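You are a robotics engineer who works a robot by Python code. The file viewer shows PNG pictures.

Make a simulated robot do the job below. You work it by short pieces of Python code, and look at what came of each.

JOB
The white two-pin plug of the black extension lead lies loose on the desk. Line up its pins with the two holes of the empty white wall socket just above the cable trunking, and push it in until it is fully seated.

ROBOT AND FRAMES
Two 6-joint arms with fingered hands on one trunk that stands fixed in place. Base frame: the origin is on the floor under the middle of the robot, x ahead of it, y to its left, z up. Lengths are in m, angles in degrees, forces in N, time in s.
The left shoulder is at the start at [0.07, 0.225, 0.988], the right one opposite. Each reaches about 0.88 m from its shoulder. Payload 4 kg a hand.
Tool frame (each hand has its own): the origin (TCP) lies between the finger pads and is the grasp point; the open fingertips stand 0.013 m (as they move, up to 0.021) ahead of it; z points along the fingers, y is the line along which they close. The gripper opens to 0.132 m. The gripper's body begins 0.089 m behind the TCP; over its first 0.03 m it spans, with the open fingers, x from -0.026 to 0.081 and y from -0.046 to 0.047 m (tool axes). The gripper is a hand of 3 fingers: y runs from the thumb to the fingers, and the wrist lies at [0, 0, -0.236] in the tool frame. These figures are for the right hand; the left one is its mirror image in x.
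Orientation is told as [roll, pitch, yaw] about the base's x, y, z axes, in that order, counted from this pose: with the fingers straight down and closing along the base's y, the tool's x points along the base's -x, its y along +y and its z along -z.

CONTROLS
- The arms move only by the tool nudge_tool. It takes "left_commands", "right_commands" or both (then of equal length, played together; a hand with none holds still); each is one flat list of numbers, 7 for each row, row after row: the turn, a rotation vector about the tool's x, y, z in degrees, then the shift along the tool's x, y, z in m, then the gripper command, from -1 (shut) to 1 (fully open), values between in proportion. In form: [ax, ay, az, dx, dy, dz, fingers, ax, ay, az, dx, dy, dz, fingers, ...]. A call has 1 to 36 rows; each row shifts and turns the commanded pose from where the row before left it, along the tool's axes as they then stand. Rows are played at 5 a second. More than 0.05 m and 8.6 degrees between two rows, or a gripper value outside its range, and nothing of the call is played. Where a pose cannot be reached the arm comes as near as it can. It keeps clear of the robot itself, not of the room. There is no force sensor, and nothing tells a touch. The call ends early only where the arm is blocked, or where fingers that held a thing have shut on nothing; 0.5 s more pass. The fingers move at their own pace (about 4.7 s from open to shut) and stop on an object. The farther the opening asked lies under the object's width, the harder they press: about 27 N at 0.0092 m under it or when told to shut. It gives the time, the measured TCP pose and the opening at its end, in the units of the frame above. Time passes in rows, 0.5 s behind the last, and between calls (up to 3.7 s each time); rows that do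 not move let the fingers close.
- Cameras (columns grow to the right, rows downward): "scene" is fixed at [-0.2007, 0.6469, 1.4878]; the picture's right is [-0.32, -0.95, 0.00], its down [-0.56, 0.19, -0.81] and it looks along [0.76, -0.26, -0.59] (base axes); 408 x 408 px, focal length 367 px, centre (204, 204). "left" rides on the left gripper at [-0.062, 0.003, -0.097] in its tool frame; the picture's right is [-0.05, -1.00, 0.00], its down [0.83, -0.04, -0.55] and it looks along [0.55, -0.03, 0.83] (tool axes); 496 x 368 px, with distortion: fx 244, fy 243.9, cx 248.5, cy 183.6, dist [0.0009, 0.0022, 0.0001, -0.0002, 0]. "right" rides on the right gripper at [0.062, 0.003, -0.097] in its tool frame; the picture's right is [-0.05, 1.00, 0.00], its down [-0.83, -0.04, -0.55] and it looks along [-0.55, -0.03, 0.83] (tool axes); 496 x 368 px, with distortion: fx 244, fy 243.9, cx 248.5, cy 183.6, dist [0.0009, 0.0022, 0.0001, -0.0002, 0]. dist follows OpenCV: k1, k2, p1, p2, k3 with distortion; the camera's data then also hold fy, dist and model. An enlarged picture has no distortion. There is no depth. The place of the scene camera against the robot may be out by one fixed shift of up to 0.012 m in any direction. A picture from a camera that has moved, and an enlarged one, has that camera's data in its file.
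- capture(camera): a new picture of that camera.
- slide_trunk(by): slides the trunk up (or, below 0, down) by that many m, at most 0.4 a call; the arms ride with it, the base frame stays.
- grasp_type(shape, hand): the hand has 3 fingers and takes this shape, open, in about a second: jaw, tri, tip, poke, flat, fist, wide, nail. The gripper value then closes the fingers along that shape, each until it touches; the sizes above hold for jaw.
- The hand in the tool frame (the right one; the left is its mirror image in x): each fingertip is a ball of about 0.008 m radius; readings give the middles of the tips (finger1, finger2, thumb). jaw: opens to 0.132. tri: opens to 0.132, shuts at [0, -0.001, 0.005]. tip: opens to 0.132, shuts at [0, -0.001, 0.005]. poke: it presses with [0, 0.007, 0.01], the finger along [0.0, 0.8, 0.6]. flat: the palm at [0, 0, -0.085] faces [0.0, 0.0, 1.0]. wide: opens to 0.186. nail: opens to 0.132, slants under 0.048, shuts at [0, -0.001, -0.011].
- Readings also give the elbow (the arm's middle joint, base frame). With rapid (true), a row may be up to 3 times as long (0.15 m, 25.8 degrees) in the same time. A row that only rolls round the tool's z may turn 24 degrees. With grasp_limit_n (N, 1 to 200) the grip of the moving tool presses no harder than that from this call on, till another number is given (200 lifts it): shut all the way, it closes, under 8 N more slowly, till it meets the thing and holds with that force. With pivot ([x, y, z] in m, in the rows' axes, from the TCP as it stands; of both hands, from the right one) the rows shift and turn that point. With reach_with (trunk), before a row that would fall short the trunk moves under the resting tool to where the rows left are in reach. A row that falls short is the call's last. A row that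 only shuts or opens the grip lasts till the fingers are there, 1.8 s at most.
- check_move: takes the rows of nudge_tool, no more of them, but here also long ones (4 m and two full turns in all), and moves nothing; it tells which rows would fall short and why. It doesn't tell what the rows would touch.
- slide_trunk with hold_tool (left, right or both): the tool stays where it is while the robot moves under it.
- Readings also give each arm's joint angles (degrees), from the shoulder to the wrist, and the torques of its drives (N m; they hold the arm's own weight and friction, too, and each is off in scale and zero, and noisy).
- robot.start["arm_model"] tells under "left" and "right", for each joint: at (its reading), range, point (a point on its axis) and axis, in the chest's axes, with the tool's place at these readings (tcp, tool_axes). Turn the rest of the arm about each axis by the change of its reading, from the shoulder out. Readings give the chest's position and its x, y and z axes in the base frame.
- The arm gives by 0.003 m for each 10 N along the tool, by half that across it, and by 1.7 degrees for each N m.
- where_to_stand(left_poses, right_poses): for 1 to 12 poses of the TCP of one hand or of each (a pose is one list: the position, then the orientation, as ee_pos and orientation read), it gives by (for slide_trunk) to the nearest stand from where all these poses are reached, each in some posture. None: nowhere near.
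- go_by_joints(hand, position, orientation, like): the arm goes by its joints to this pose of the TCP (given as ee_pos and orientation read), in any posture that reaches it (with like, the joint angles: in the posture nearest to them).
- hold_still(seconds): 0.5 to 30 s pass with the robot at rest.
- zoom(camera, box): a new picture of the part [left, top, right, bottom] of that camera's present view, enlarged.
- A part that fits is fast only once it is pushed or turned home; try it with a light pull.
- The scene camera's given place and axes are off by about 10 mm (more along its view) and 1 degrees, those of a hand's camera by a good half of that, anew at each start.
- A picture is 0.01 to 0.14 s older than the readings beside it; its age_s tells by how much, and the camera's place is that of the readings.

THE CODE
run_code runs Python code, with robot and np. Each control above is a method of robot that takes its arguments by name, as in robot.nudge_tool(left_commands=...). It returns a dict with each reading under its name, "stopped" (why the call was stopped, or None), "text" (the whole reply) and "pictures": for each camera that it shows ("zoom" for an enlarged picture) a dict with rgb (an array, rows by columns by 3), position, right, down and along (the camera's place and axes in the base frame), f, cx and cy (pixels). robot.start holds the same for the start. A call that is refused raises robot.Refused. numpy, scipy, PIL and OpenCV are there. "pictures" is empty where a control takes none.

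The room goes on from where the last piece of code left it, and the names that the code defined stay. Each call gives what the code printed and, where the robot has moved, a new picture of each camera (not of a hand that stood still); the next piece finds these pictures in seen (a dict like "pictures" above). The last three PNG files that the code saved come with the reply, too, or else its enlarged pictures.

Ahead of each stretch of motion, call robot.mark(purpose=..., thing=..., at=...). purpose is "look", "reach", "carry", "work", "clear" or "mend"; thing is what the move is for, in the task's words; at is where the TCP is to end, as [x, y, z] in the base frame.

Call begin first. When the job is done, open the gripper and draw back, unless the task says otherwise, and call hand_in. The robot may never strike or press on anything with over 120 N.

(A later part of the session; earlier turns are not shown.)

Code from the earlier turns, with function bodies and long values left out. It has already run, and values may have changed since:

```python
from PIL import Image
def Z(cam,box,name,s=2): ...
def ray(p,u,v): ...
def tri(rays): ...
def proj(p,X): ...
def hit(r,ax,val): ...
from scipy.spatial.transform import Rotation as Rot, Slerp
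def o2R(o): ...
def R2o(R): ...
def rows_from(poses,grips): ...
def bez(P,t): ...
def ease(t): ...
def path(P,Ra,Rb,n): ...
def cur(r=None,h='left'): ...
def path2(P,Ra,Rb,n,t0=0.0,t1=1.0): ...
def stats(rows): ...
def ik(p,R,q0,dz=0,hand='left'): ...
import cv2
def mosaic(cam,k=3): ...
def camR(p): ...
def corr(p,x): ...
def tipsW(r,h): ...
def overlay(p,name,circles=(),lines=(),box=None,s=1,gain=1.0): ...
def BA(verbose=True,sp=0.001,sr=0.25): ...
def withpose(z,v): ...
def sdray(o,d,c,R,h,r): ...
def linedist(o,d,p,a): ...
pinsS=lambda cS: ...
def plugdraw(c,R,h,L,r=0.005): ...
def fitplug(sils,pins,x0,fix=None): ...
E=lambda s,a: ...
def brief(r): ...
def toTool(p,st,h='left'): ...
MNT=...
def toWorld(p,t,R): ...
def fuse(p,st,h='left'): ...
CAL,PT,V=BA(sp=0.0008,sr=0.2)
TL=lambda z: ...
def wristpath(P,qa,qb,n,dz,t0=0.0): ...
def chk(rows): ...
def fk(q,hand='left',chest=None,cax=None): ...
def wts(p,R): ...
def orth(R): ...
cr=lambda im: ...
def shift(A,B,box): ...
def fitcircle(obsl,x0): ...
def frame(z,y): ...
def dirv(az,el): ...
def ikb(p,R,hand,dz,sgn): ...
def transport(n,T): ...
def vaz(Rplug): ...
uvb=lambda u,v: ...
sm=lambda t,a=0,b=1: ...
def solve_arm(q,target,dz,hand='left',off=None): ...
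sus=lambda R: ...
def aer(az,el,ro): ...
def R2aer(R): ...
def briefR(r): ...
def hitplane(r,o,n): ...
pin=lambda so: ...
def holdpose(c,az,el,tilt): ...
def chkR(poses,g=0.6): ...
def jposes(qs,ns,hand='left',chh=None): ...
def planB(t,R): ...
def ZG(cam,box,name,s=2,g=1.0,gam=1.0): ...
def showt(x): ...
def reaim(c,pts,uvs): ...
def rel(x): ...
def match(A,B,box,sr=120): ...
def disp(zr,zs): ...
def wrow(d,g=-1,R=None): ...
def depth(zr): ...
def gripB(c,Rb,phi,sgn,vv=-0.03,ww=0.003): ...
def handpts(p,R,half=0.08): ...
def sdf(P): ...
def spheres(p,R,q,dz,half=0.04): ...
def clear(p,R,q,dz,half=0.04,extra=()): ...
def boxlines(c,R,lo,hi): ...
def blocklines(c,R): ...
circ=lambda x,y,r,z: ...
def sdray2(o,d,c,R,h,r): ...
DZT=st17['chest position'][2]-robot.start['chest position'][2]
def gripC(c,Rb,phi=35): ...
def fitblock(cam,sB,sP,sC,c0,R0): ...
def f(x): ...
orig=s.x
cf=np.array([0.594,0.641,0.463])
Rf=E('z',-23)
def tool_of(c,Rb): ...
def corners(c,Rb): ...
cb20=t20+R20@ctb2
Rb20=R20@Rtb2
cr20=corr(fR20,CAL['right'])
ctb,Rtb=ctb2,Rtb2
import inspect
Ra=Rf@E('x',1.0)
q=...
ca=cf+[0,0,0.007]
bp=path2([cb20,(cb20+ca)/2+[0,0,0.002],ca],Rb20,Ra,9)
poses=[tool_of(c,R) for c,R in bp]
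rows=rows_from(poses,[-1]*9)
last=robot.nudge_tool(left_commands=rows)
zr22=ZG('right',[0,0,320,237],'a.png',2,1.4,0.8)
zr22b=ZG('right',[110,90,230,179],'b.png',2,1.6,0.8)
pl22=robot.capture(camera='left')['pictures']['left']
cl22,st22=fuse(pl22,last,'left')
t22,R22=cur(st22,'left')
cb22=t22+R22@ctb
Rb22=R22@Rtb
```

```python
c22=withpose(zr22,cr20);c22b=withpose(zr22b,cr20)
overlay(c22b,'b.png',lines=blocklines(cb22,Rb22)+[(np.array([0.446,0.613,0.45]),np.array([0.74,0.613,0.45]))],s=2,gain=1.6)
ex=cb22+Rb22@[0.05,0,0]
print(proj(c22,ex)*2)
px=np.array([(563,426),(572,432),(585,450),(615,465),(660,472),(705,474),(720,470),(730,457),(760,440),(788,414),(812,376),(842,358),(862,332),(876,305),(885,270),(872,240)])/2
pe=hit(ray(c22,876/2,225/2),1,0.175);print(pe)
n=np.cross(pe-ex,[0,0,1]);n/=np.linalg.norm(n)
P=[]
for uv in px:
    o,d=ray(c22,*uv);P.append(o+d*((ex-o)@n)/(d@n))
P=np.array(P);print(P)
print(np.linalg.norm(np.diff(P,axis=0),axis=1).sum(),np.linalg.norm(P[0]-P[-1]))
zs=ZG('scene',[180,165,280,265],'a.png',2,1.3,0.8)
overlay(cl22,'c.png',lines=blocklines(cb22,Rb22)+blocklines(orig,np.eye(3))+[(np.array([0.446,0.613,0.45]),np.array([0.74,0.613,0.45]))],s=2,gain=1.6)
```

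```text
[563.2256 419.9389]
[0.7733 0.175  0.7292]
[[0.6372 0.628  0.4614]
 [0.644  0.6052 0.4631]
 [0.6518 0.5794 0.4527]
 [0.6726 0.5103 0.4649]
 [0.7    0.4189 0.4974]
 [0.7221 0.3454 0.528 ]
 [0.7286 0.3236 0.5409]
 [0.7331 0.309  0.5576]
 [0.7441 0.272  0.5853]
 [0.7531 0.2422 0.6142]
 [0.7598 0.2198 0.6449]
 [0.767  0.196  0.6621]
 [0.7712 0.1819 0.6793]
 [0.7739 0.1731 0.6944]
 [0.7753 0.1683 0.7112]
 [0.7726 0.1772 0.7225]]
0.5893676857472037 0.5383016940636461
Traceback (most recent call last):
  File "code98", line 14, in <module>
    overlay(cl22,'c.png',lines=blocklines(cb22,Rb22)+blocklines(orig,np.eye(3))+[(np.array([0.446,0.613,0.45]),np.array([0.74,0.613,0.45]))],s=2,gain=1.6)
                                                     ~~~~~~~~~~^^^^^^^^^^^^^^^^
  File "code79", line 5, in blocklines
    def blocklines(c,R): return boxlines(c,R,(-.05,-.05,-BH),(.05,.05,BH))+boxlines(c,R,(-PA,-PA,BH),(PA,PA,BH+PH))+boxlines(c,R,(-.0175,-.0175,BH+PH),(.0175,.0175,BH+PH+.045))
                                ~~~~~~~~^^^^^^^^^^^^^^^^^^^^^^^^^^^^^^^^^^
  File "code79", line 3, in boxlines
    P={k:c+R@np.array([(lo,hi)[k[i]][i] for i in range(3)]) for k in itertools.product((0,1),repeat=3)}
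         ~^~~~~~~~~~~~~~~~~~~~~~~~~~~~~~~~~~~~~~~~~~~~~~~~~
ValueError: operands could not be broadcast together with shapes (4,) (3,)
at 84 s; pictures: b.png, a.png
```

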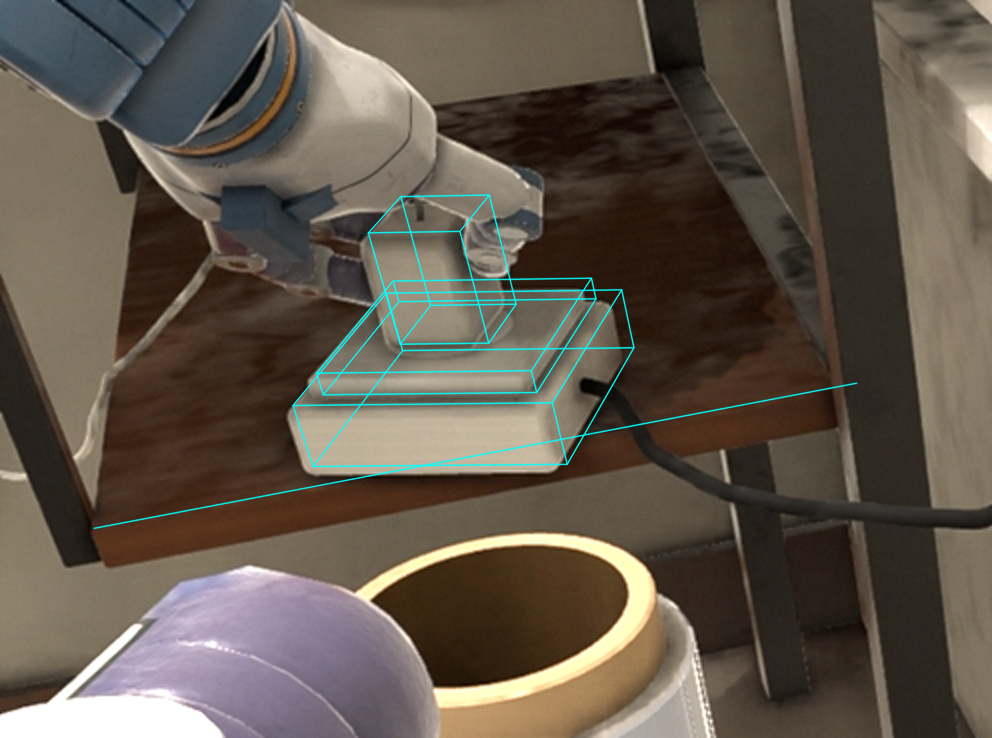

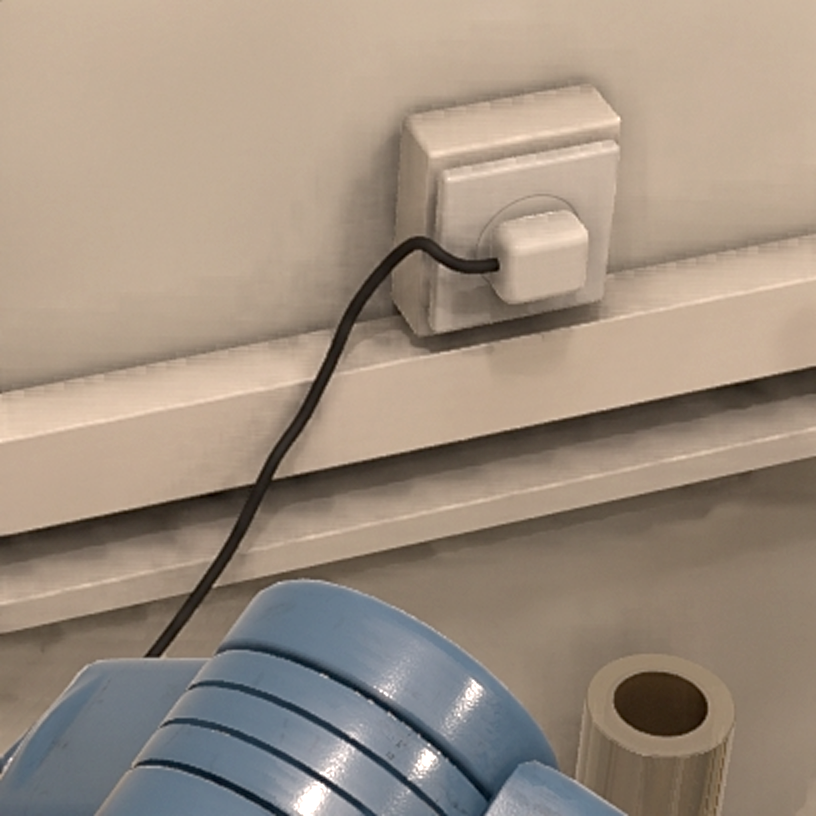

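```python
print(orig)
q=np.array(last['left_joint angles'])
for c,yw,tl in [(cb22,-22.8,1.2),([0.588,0.651,0.468],-21,1),([0.588,0.651,0.463],-21,0.5),([0.588,0.651,0.463],-23,0.5),([0.586,0.654,0.463],-21,0.5)]:
    p,R=tool_of(np.array(c),E('z',yw)@E('x',tl))
    q1,e=ik(p,R,q,DZT);print(c,yw,q1.round(0),round(e,4),clear(p,R,q1,DZT,0.035))
overlay(cl22,'c.png',lines=blocklines(cb22,Rb22)+blocklines(orig[:3],np.eye(3))[:12]+[(np.array([0.446,0.613,0.45]),np.array([0.74,0.613,0.45]))],s=2,gain=1.6)
z=ZG('scene',[130,230,230,330],'a.png',2,1.5,0.8)
z=ZG('right',[60,20,180,109],'b.png',2,1.6,0.8)
```

```text
[0.5712 0.6742 0.4654 0.0386]
[0.5925 0.6426 0.4705] -22.8 [124.  40.   0.  83.  67.  41.  35.] 0.0 [(0.016, 'apron', 'cam'), (0.022, 'desk', 'forearm'), (0.053, 'shelf', 'finger')]
[0.588, 0.651, 0.468] -21 [123.  40.   0.  81.  69.  41.  34.] 0.0 [(0.017, 'desk', 'forearm'), (0.019, 'apron', 'cam'), (0.05, 'shelf', 'finger')]
[0.588, 0.651, 0.463] -21 [122.  40.   0.  81.  69.  41.  34.] 0.0 [(0.016, 'desk', 'forearm'), (0.023, 'apron', 'cam'), (0.045, 'shelf', 'finger')]
[0.588, 0.651, 0.463] -23 [123.  41.   0.  82.  66.  40.  34.] 0.0 [(0.012, 'desk', 'forearm'), (0.023, 'apron', 'cam'), (0.045, 'shelf', 'finger')]
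[0.586, 0.654, 0.463] -21 [123.  41.   0.  81.  69.  41.  34.] 0.0 [(0.013, 'desk', 'forearm'), (0.023, 'apron', 'cam'), (0.045, 'shelf', 'finger')]
at 84 s; pictures: c.png, a.png, b.png
```

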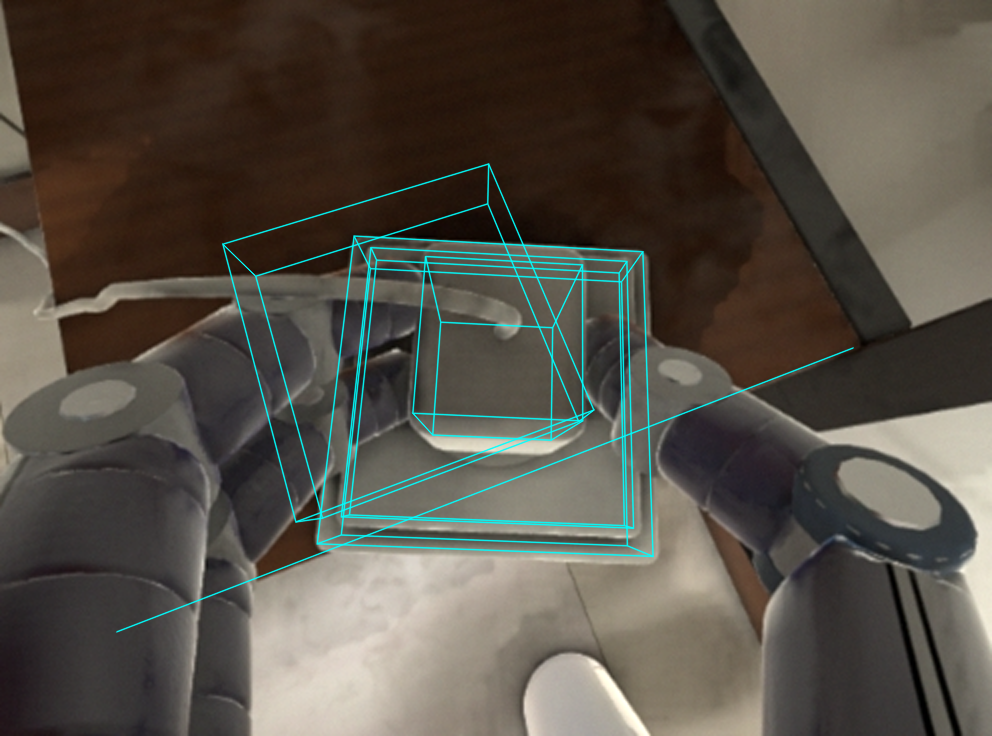

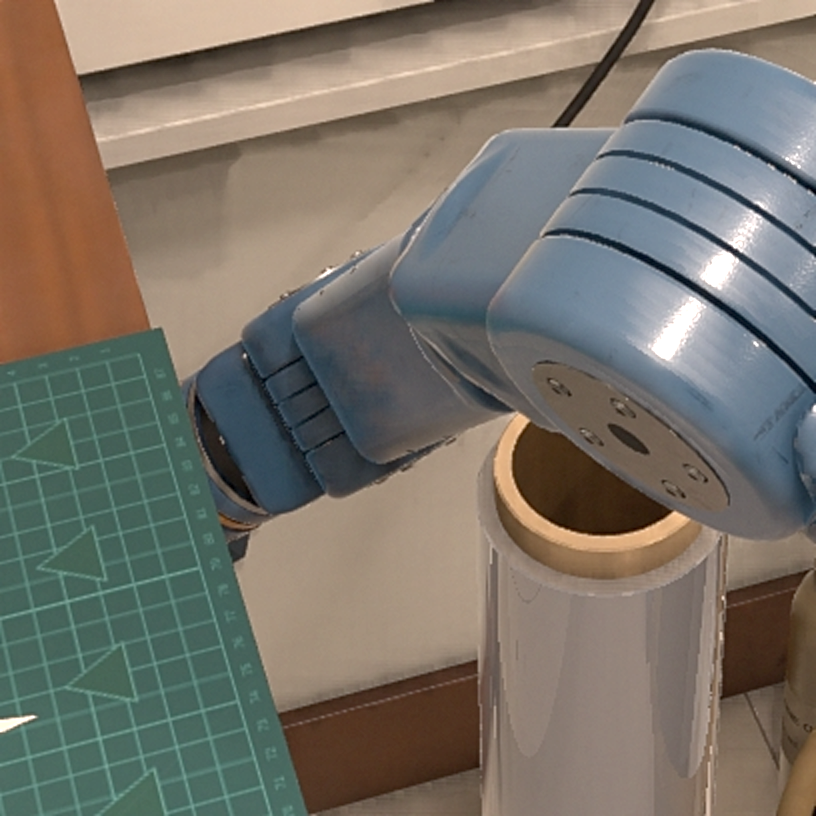

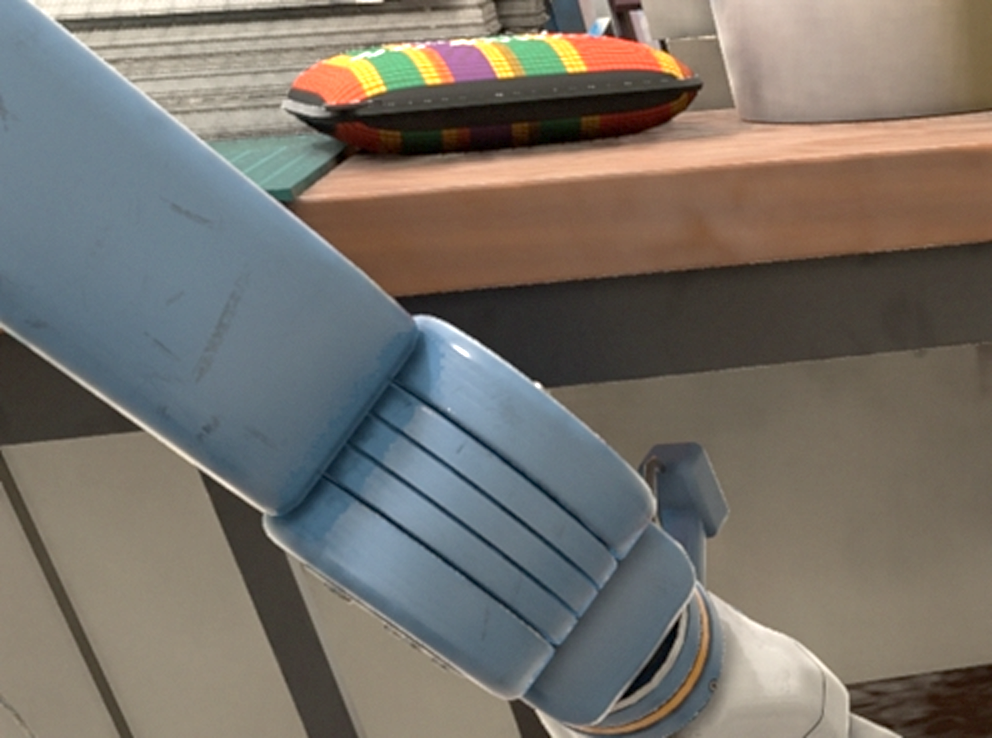

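```python
cf=np.array([0.588,0.651,0.4632]);Rf=E('z',-21)@E('x',0.3)
bp=path2([cb22,cf+[0,0,0.007],cf+[0,0,0.006],cf],Rb22,Rf,6,0,0.8)
poses=[tool_of(c,R) for c,R in bp]
rows=rows_from(poses,[-1]*6)
robot.mark(purpose='mend',thing="set the extension lead's socket block down on its shelf",at=[float(v) for v in poses[-1][0]])
last=robot.nudge_tool(left_commands=rows);brief(last);print(poses[-1][0],R2o(poses[-1][1]))
zr23=ZG('right',[0,0,320,237],'a.png',2,1.4,0.8)
zr23b=ZG('right',[110,90,230,179],'b.png',2,1.6,0.8)
pl23=robot.capture(camera='left')['pictures']['left']
def SV(p,name,g=1.8): Image.fromarray(cv2.resize((np.clip(p['rgb']/255.*g,0,1)**0.8*255).astype(np.uint8),None,fx=2,fy=2,interpolation=cv2.INTER_CUBIC)).save(name)
SV(pl23,'c.png')
```

```text
stopped None
clock 85.2
left_ee_pos [0.5892, 0.6496, 0.5224]
left_orientation [0.2, -47.9, 68.9]
left_gripper_width 0.0318
left_fingertips [[-0.0121, 0.0229, 0.0047], [0.0113, 0.0234, 0.0054], [0.0, -0.0228, 0.0026]]
left_joint angles [122.6, 40.1, 0.0, 80.6, 69.4, 40.7, 33.3]
left_joint torques [10.43, -7.36, 1.35, -5.74, -0.16, 0.34, -0.27]
[0.5866 0.6492 0.5189] [  0.0388 -47.5564  69.241 ]
at 85 s; pictures: scene, left, a.png, b.png, c.png
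```

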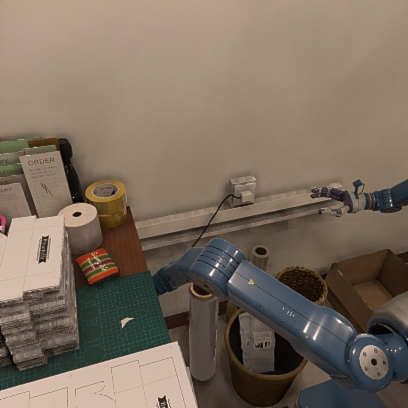

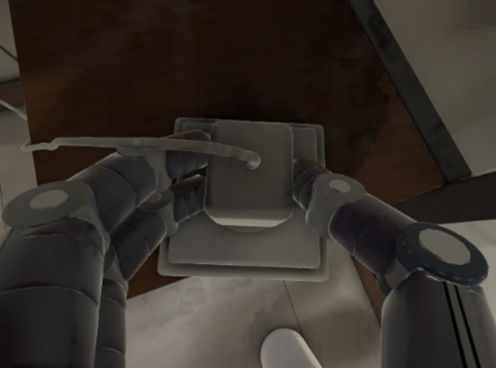

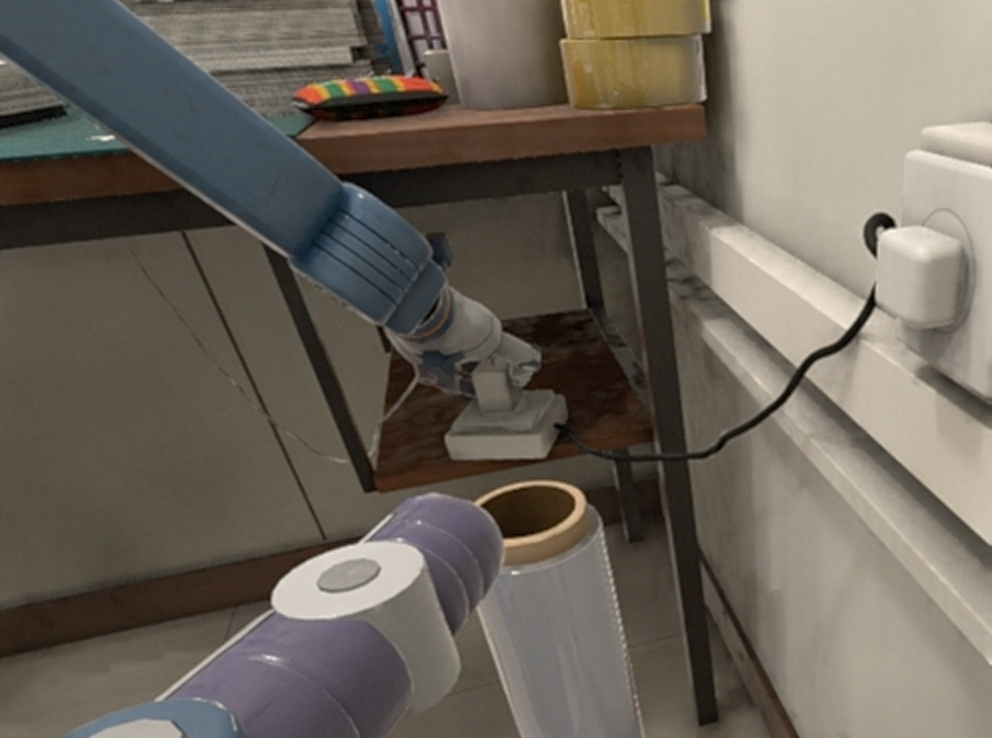

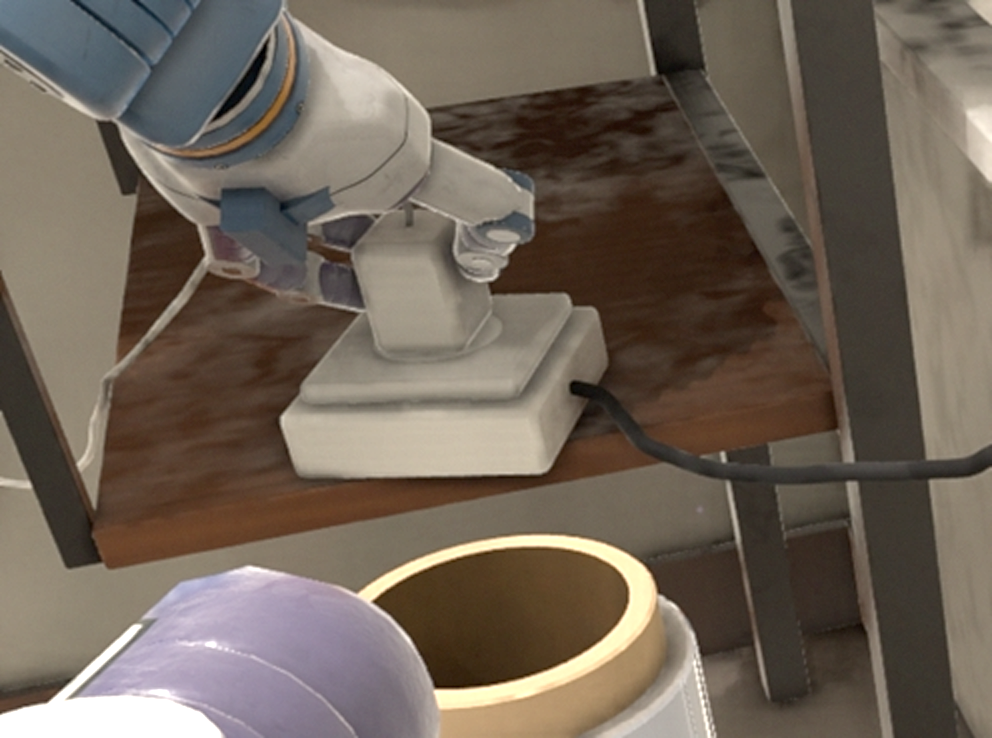

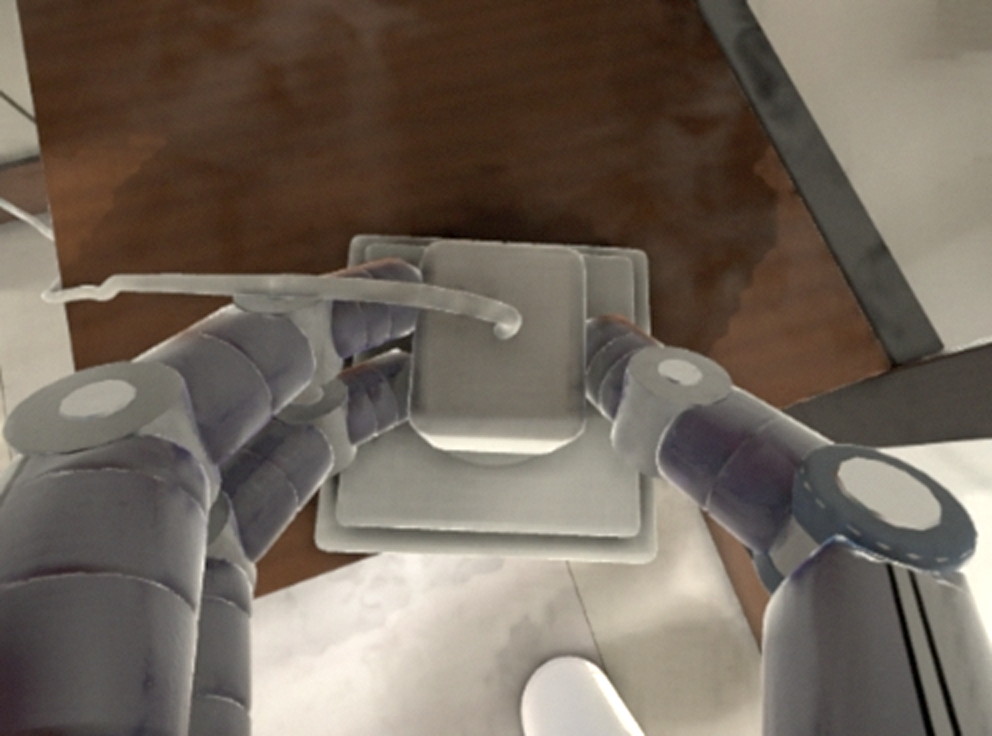

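```python
cl23,st23=fuse(pl23,last,'left')
robot.mark(purpose='clear',thing="let go of the extension lead's socket block",at=[float(v) for v in last['left_ee_pos']])
g=0.046/0.132*2-1
last=robot.nudge_tool(left_commands=[0,0,0,0,0,0,g]);brief(last)
zr24=ZG('right',[0,0,320,237],'a.png',2,1.4,0.8)
zr24b=ZG('right',[110,90,230,179],'b.png',2,1.6,0.8)
pl24=robot.capture(camera='left')['pictures']['left']
SV(pl24,'c.png')
```

```text
stopped None
clock 86.9
left_ee_pos [0.588, 0.6485, 0.5177]
left_orientation [0.2, -47.7, 68.8]
left_gripper_width 0.0458
left_fingertips [[-0.0118, 0.0308, 0.0059], [0.0122, 0.0312, 0.0063], [-0.0006, -0.032, 0.0047]]
left_joint angles [122.2, 40.1, 0.0, 80.4, 69.2, 40.5, 33.6]
left_joint torques [12.16, -6.87, 1.2, -5.25, -0.5, 0.92, -0.15]
at 87 s; pictures: scene, left, a.png, b.png, c.png
```

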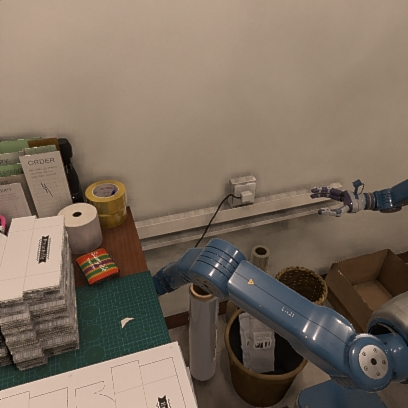

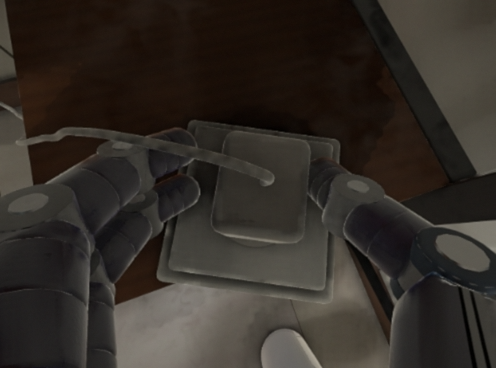

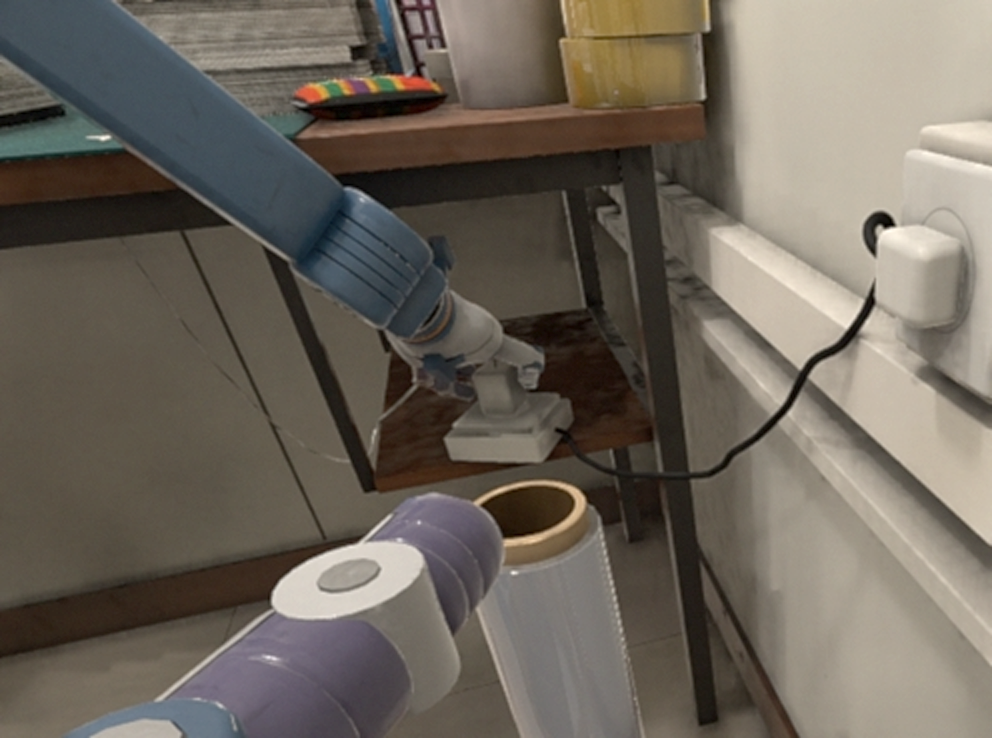

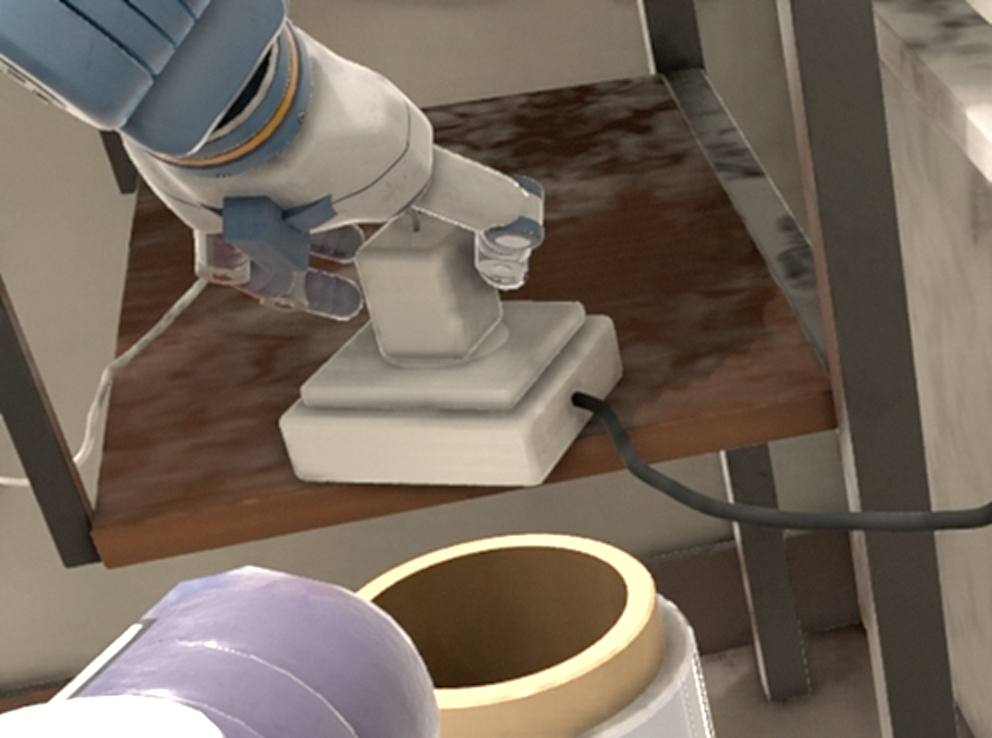

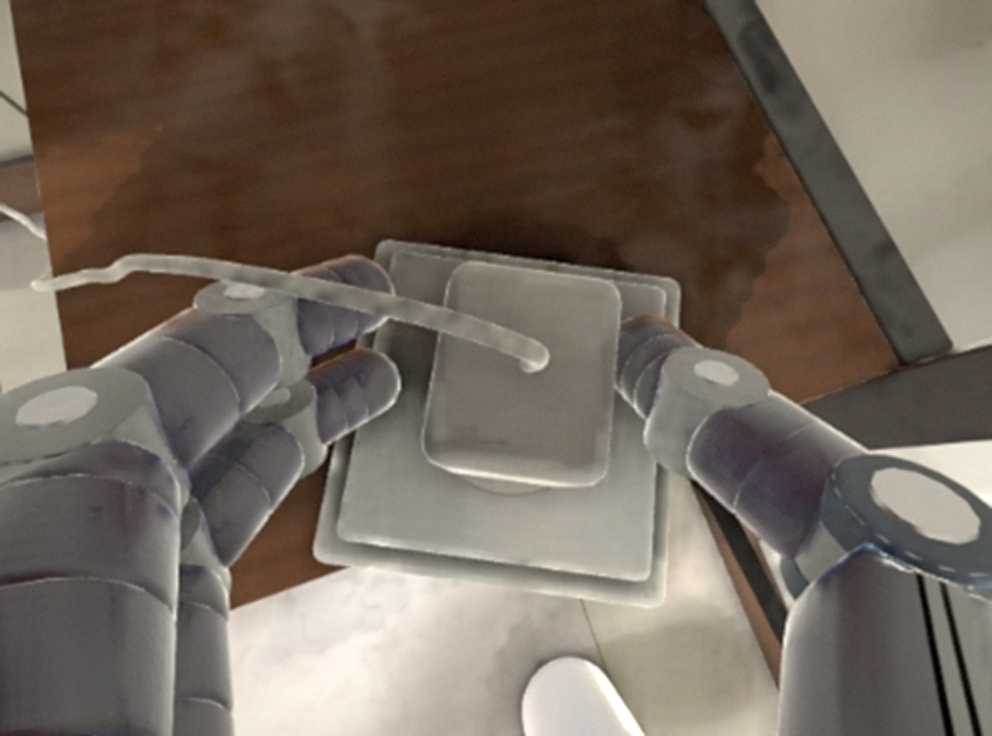

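```python
cl24,st24=fuse(pl24,last,'left')
zl24=ZG('left',[120,110,390,310],'a.png',2,1.8,0.8)
zl24t=ZG('left',[285,145,365,204],'b.png',2,2.2,0.8)
zr24c=ZG('right',[138,108,202,155],'c.png',2,1.6,0.8)
print(zl24['rgb'].shape)
```

```text
(369, 496, 3)
at 87 s; pictures: a.png, b.png, c.png
```

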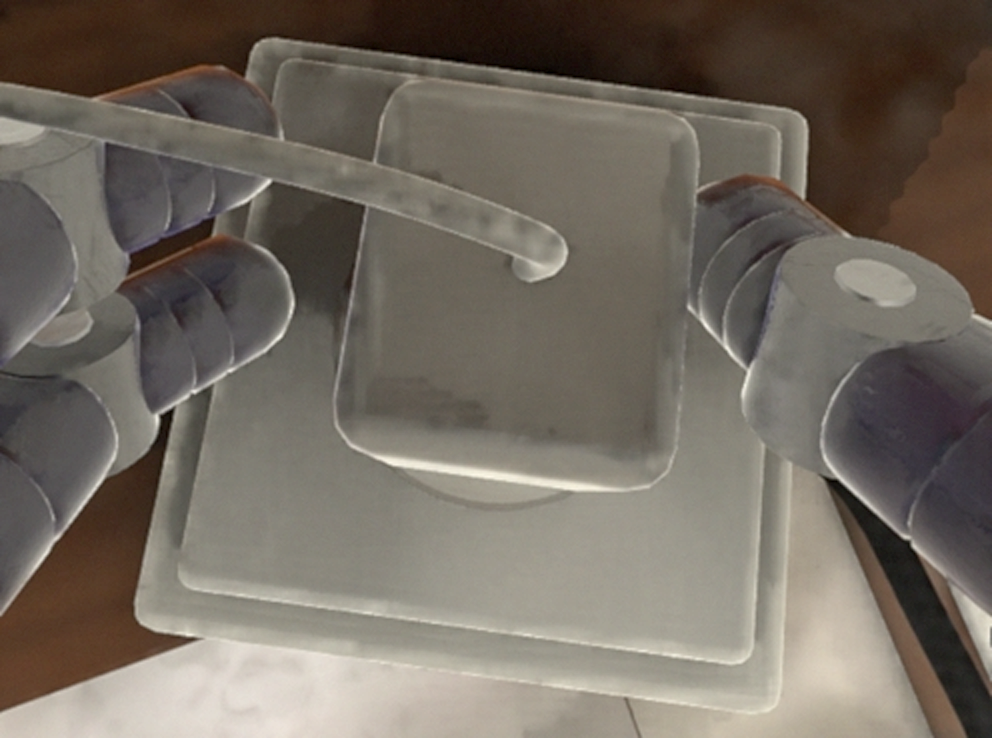

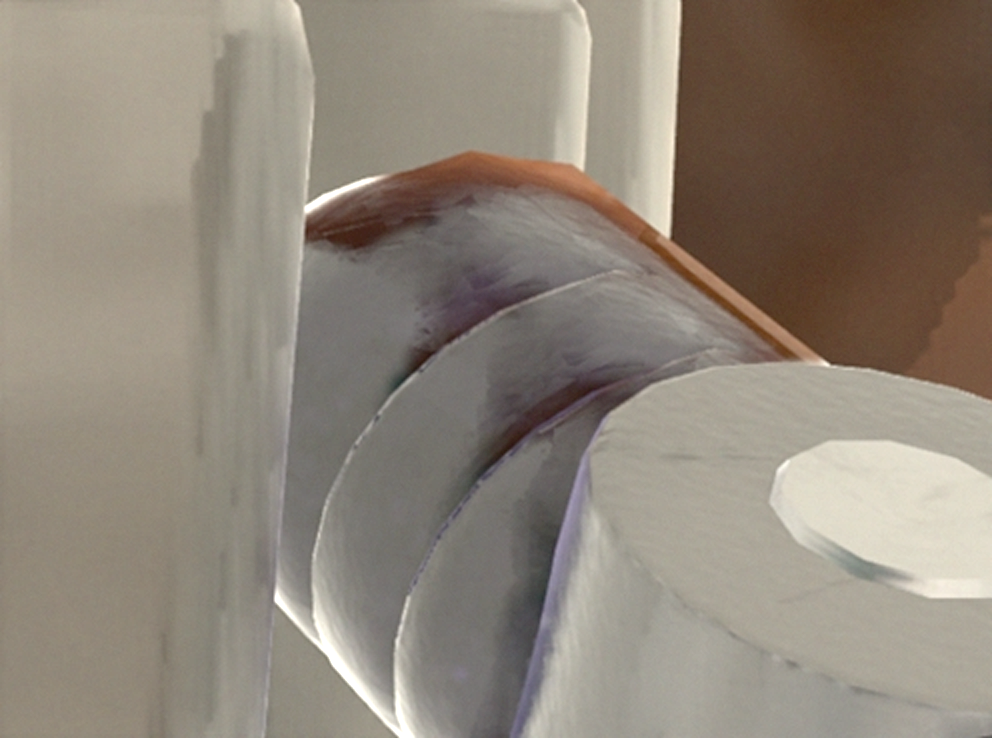

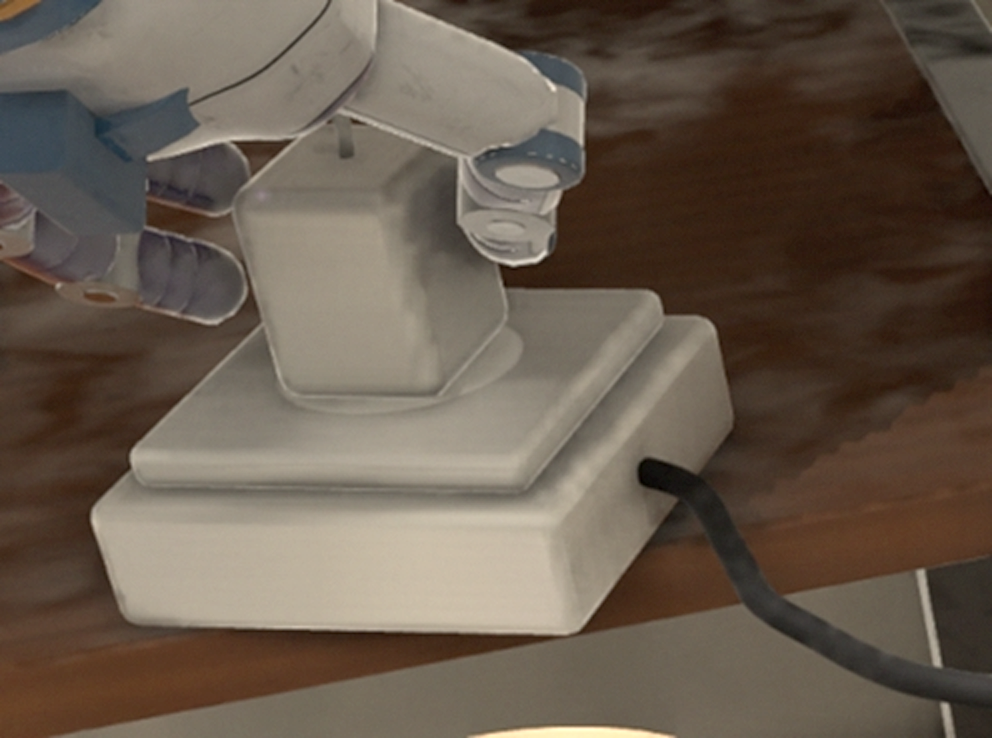

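```python
cz=withpose(zl24,cl24)
sB=np.array([(300,40),(500,68),(780,107),(807,150),(789,500),(781,680),(740,710),(450,672),(200,639),(137,590),(160,470),(247,70)])/2
sP=np.array([(310,60),(750,121),(780,160),(764,480),(753,640),(720,662),(450,624),(210,591),(182,560),(205,420)])/2
sC=np.array([(440,82),(660,110),(697,170),(678,440),(378,140),(338,390)])/2
cb24,Rb24=fitblock(cz,sB,sP,sC,cf,Rf)
print(cb24,Rot.from_matrix(Rb24).as_euler('xyz',degrees=True),np.linalg.norm(cb24[:2]-orig[:2]))
t24,R24=cur(st24,'left')
for f in last['left_fingertips']: print(Rb24.T@(t24+R24@np.array(f)-cb24))
# shelf front edge direction in this camera
A=hit(ray(cl24,233/2,608/2),2,0.451);B=hit(ray(cl24,897/2,368/2),2,0.451);print(A,B,np.degrees(np.arctan2(B[1]-A[1],B[0]-A[0])))
A=hit(ray(cl24,14/2,2/2),2,0.451);B=hit(ray(cl24,66/2,368/2),2,0.451);print(A,B,np.degrees(np.arctan2(B[1]-A[1],B[0]-A[0])))
overlay(withpose(zr24c,cr20),'c.png',lines=blocklines(cb24,Rb24),s=2,gain=1.6)
```

```text
1.5756991258756865
[0.5899 0.6409 0.4715] [  0.509   -0.1236 -26.622 ] 0.03809518173346342
[-0.038   0.0154  0.051 ]
[-0.0369 -0.0006  0.0331]
[0.0253 0.013  0.0432]
[0.485 0.612 0.451] [0.7407 0.6119 0.451 ] -0.01979326797375772
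[0.4457 0.8868 0.451 ] [0.4452 0.7111 0.451 ] -90.16907933577016
at 87 s; pictures: c.png
```

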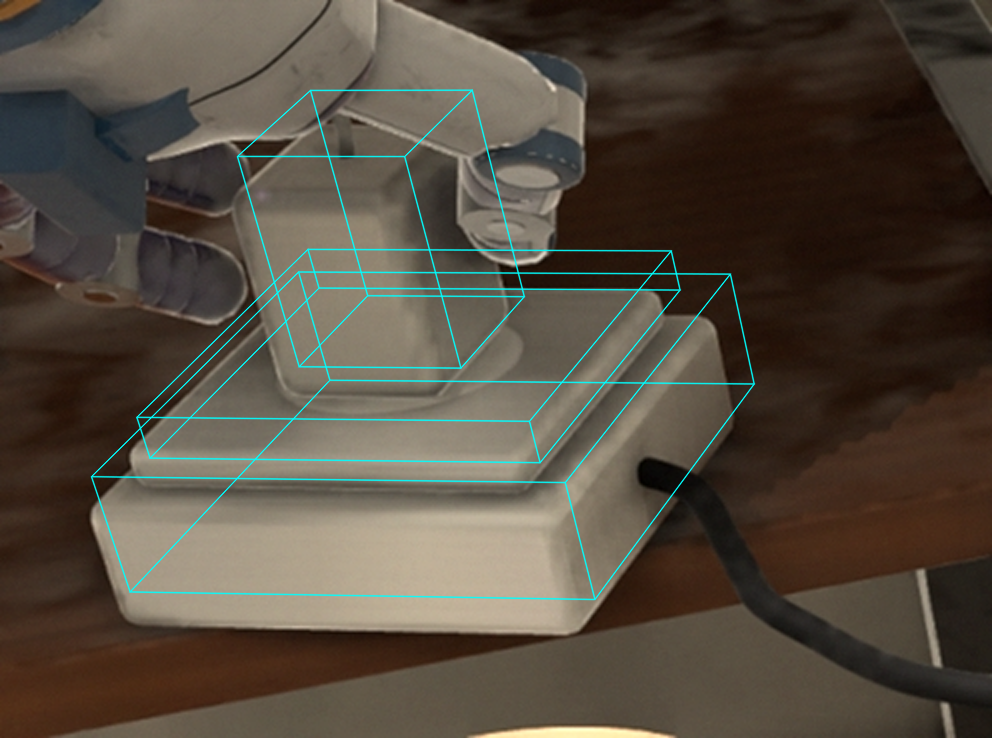

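```python
g=0.052/0.132*2-1
last=robot.nudge_tool(left_commands=[0,0,0,0,0,0,g]);brief(last)
zr25c=ZG('right',[138,108,202,155],'b.png',2,1.6,0.8)
zl25=ZG('left',[120,110,390,310],'a.png',2,1.8,0.8)
pl25=robot.capture(camera='left')['pictures']['left']
SV(pl25,'c.png')
print(match(zr24c['rgb'],zr25c['rgb'],[40,215,160,325]) if False else '')
```

```text
stopped None
clock 87.5
left_ee_pos [0.5877, 0.6486, 0.5175]
left_orientation [0.2, -47.8, 68.9]
left_gripper_width 0.0519
left_fingertips [[-0.0121, 0.0336, 0.0043], [0.0117, 0.0342, 0.0046], [0.0005, -0.036, 0.003]]
left_joint angles [122.2, 40.1, 0.0, 80.5, 69.2, 40.5, 33.6]
left_joint torques [11.86, -7.21, 1.29, -6.07, -0.49, 0.76, -0.21]
at 88 s; pictures: scene, left, b.png, a.png, c.png
```

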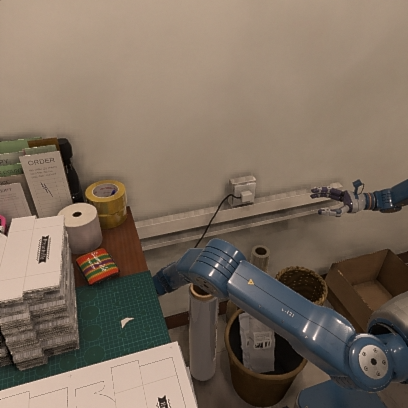

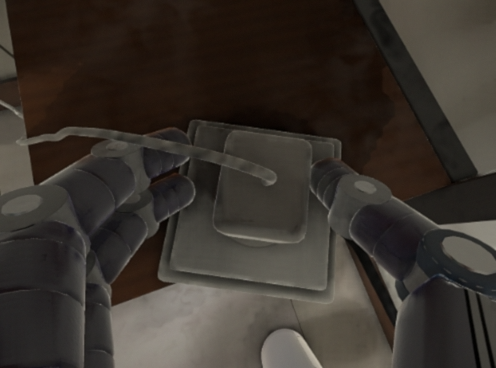

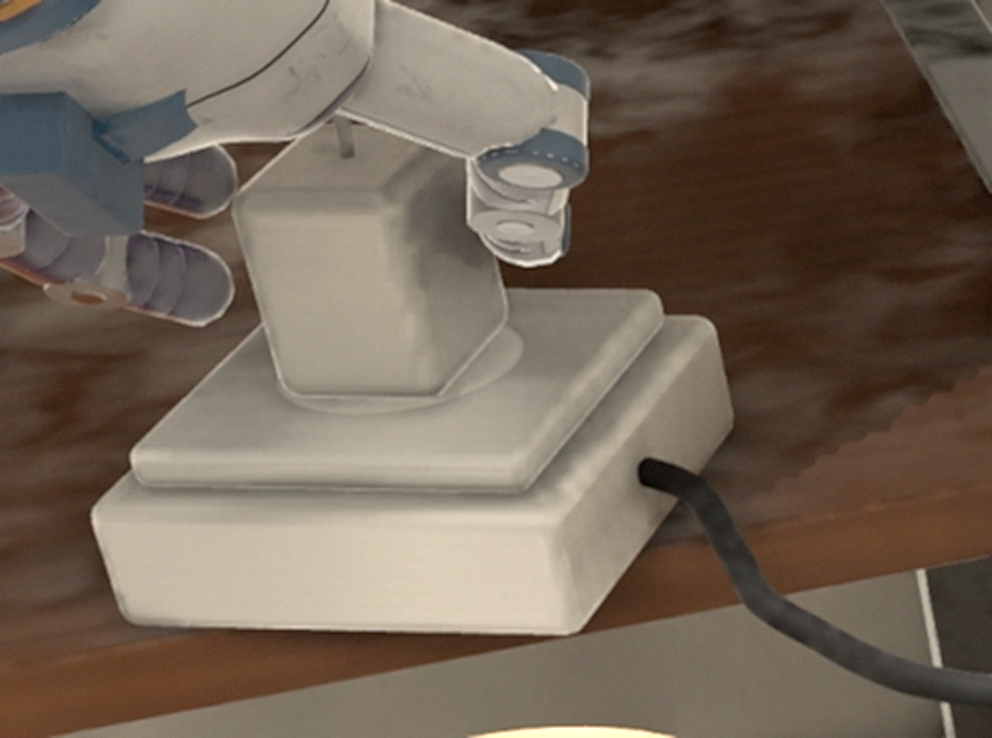

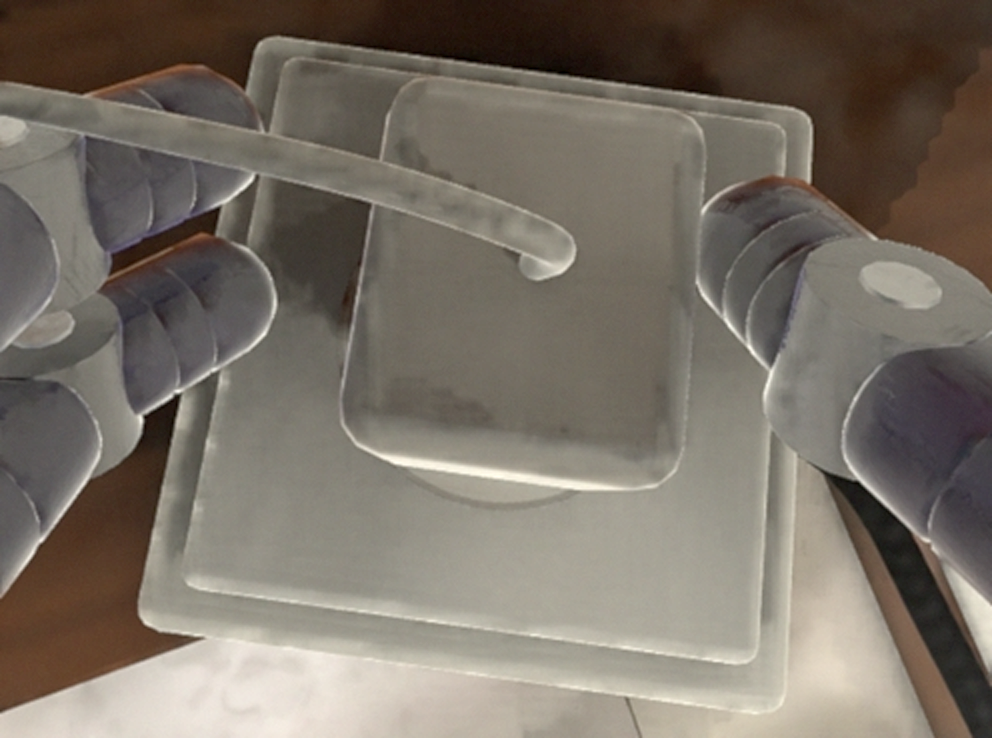

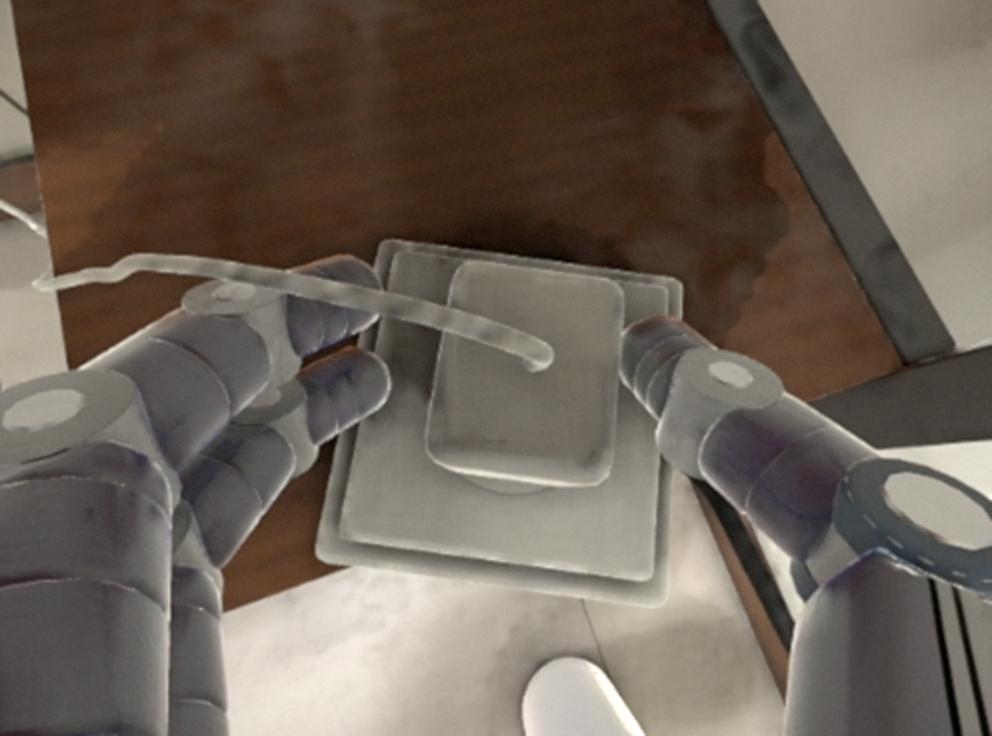

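```python
last=robot.hold_still(seconds=3)
zr26c=ZG('right',[138,108,202,155],'b.png',2,1.6,0.8)
zl26=ZG('left',[120,110,390,310],'a.png',2,1.8,0.8)
for b in ([35,215,110,325],[240,250,320,330],[300,130,380,220],[440,260,490,330]):
    print(match(zr24c['rgb'],zr25c['rgb'],b),match(zr24c['rgb'],zr26c['rgb'],b))
for b in ([110,8,180,45],[370,35,420,85],[340,300,410,364],[60,270,130,335]):
    print(match(zl24['rgb'],zl25['rgb'],b),match(zl24['rgb'],zl26['rgb'],b))
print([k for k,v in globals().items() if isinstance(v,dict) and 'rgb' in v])
```

```text
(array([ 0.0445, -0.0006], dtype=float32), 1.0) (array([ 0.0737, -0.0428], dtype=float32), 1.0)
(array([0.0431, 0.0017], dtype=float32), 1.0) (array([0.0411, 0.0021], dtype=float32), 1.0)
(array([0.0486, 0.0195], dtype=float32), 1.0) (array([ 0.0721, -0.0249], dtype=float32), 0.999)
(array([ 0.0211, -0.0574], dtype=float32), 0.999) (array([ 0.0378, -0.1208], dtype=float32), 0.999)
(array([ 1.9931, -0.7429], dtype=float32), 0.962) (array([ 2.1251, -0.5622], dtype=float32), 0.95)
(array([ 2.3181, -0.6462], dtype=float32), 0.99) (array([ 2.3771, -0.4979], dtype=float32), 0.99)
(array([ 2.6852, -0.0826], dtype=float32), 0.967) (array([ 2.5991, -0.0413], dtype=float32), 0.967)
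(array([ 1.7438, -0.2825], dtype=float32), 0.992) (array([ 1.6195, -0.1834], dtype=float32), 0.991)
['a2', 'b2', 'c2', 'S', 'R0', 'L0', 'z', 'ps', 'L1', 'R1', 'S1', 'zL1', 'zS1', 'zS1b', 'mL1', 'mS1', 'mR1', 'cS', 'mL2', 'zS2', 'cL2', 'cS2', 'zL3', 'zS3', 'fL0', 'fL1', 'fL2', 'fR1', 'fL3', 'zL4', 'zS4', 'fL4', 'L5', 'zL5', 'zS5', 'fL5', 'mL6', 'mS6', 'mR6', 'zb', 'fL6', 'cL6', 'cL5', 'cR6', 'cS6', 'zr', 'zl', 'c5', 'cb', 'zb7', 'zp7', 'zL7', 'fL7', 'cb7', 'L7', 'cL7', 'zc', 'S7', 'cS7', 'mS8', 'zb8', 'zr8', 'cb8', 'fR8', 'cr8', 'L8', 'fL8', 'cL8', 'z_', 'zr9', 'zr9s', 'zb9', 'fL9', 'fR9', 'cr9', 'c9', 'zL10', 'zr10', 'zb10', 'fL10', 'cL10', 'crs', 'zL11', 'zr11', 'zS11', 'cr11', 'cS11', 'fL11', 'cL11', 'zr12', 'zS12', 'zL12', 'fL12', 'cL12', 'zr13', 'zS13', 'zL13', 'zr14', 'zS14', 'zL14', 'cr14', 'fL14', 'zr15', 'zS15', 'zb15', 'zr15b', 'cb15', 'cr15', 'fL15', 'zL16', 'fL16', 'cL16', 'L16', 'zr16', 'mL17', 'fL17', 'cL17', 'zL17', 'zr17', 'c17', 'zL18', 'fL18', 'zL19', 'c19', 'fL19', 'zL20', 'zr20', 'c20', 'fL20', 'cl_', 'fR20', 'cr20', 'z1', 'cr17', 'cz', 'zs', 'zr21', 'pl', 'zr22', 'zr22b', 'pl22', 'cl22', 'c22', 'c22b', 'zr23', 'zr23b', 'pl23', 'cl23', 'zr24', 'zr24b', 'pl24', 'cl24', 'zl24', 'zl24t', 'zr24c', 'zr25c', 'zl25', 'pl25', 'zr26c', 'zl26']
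at 91 s; pictures: scene, b.png, a.png
```

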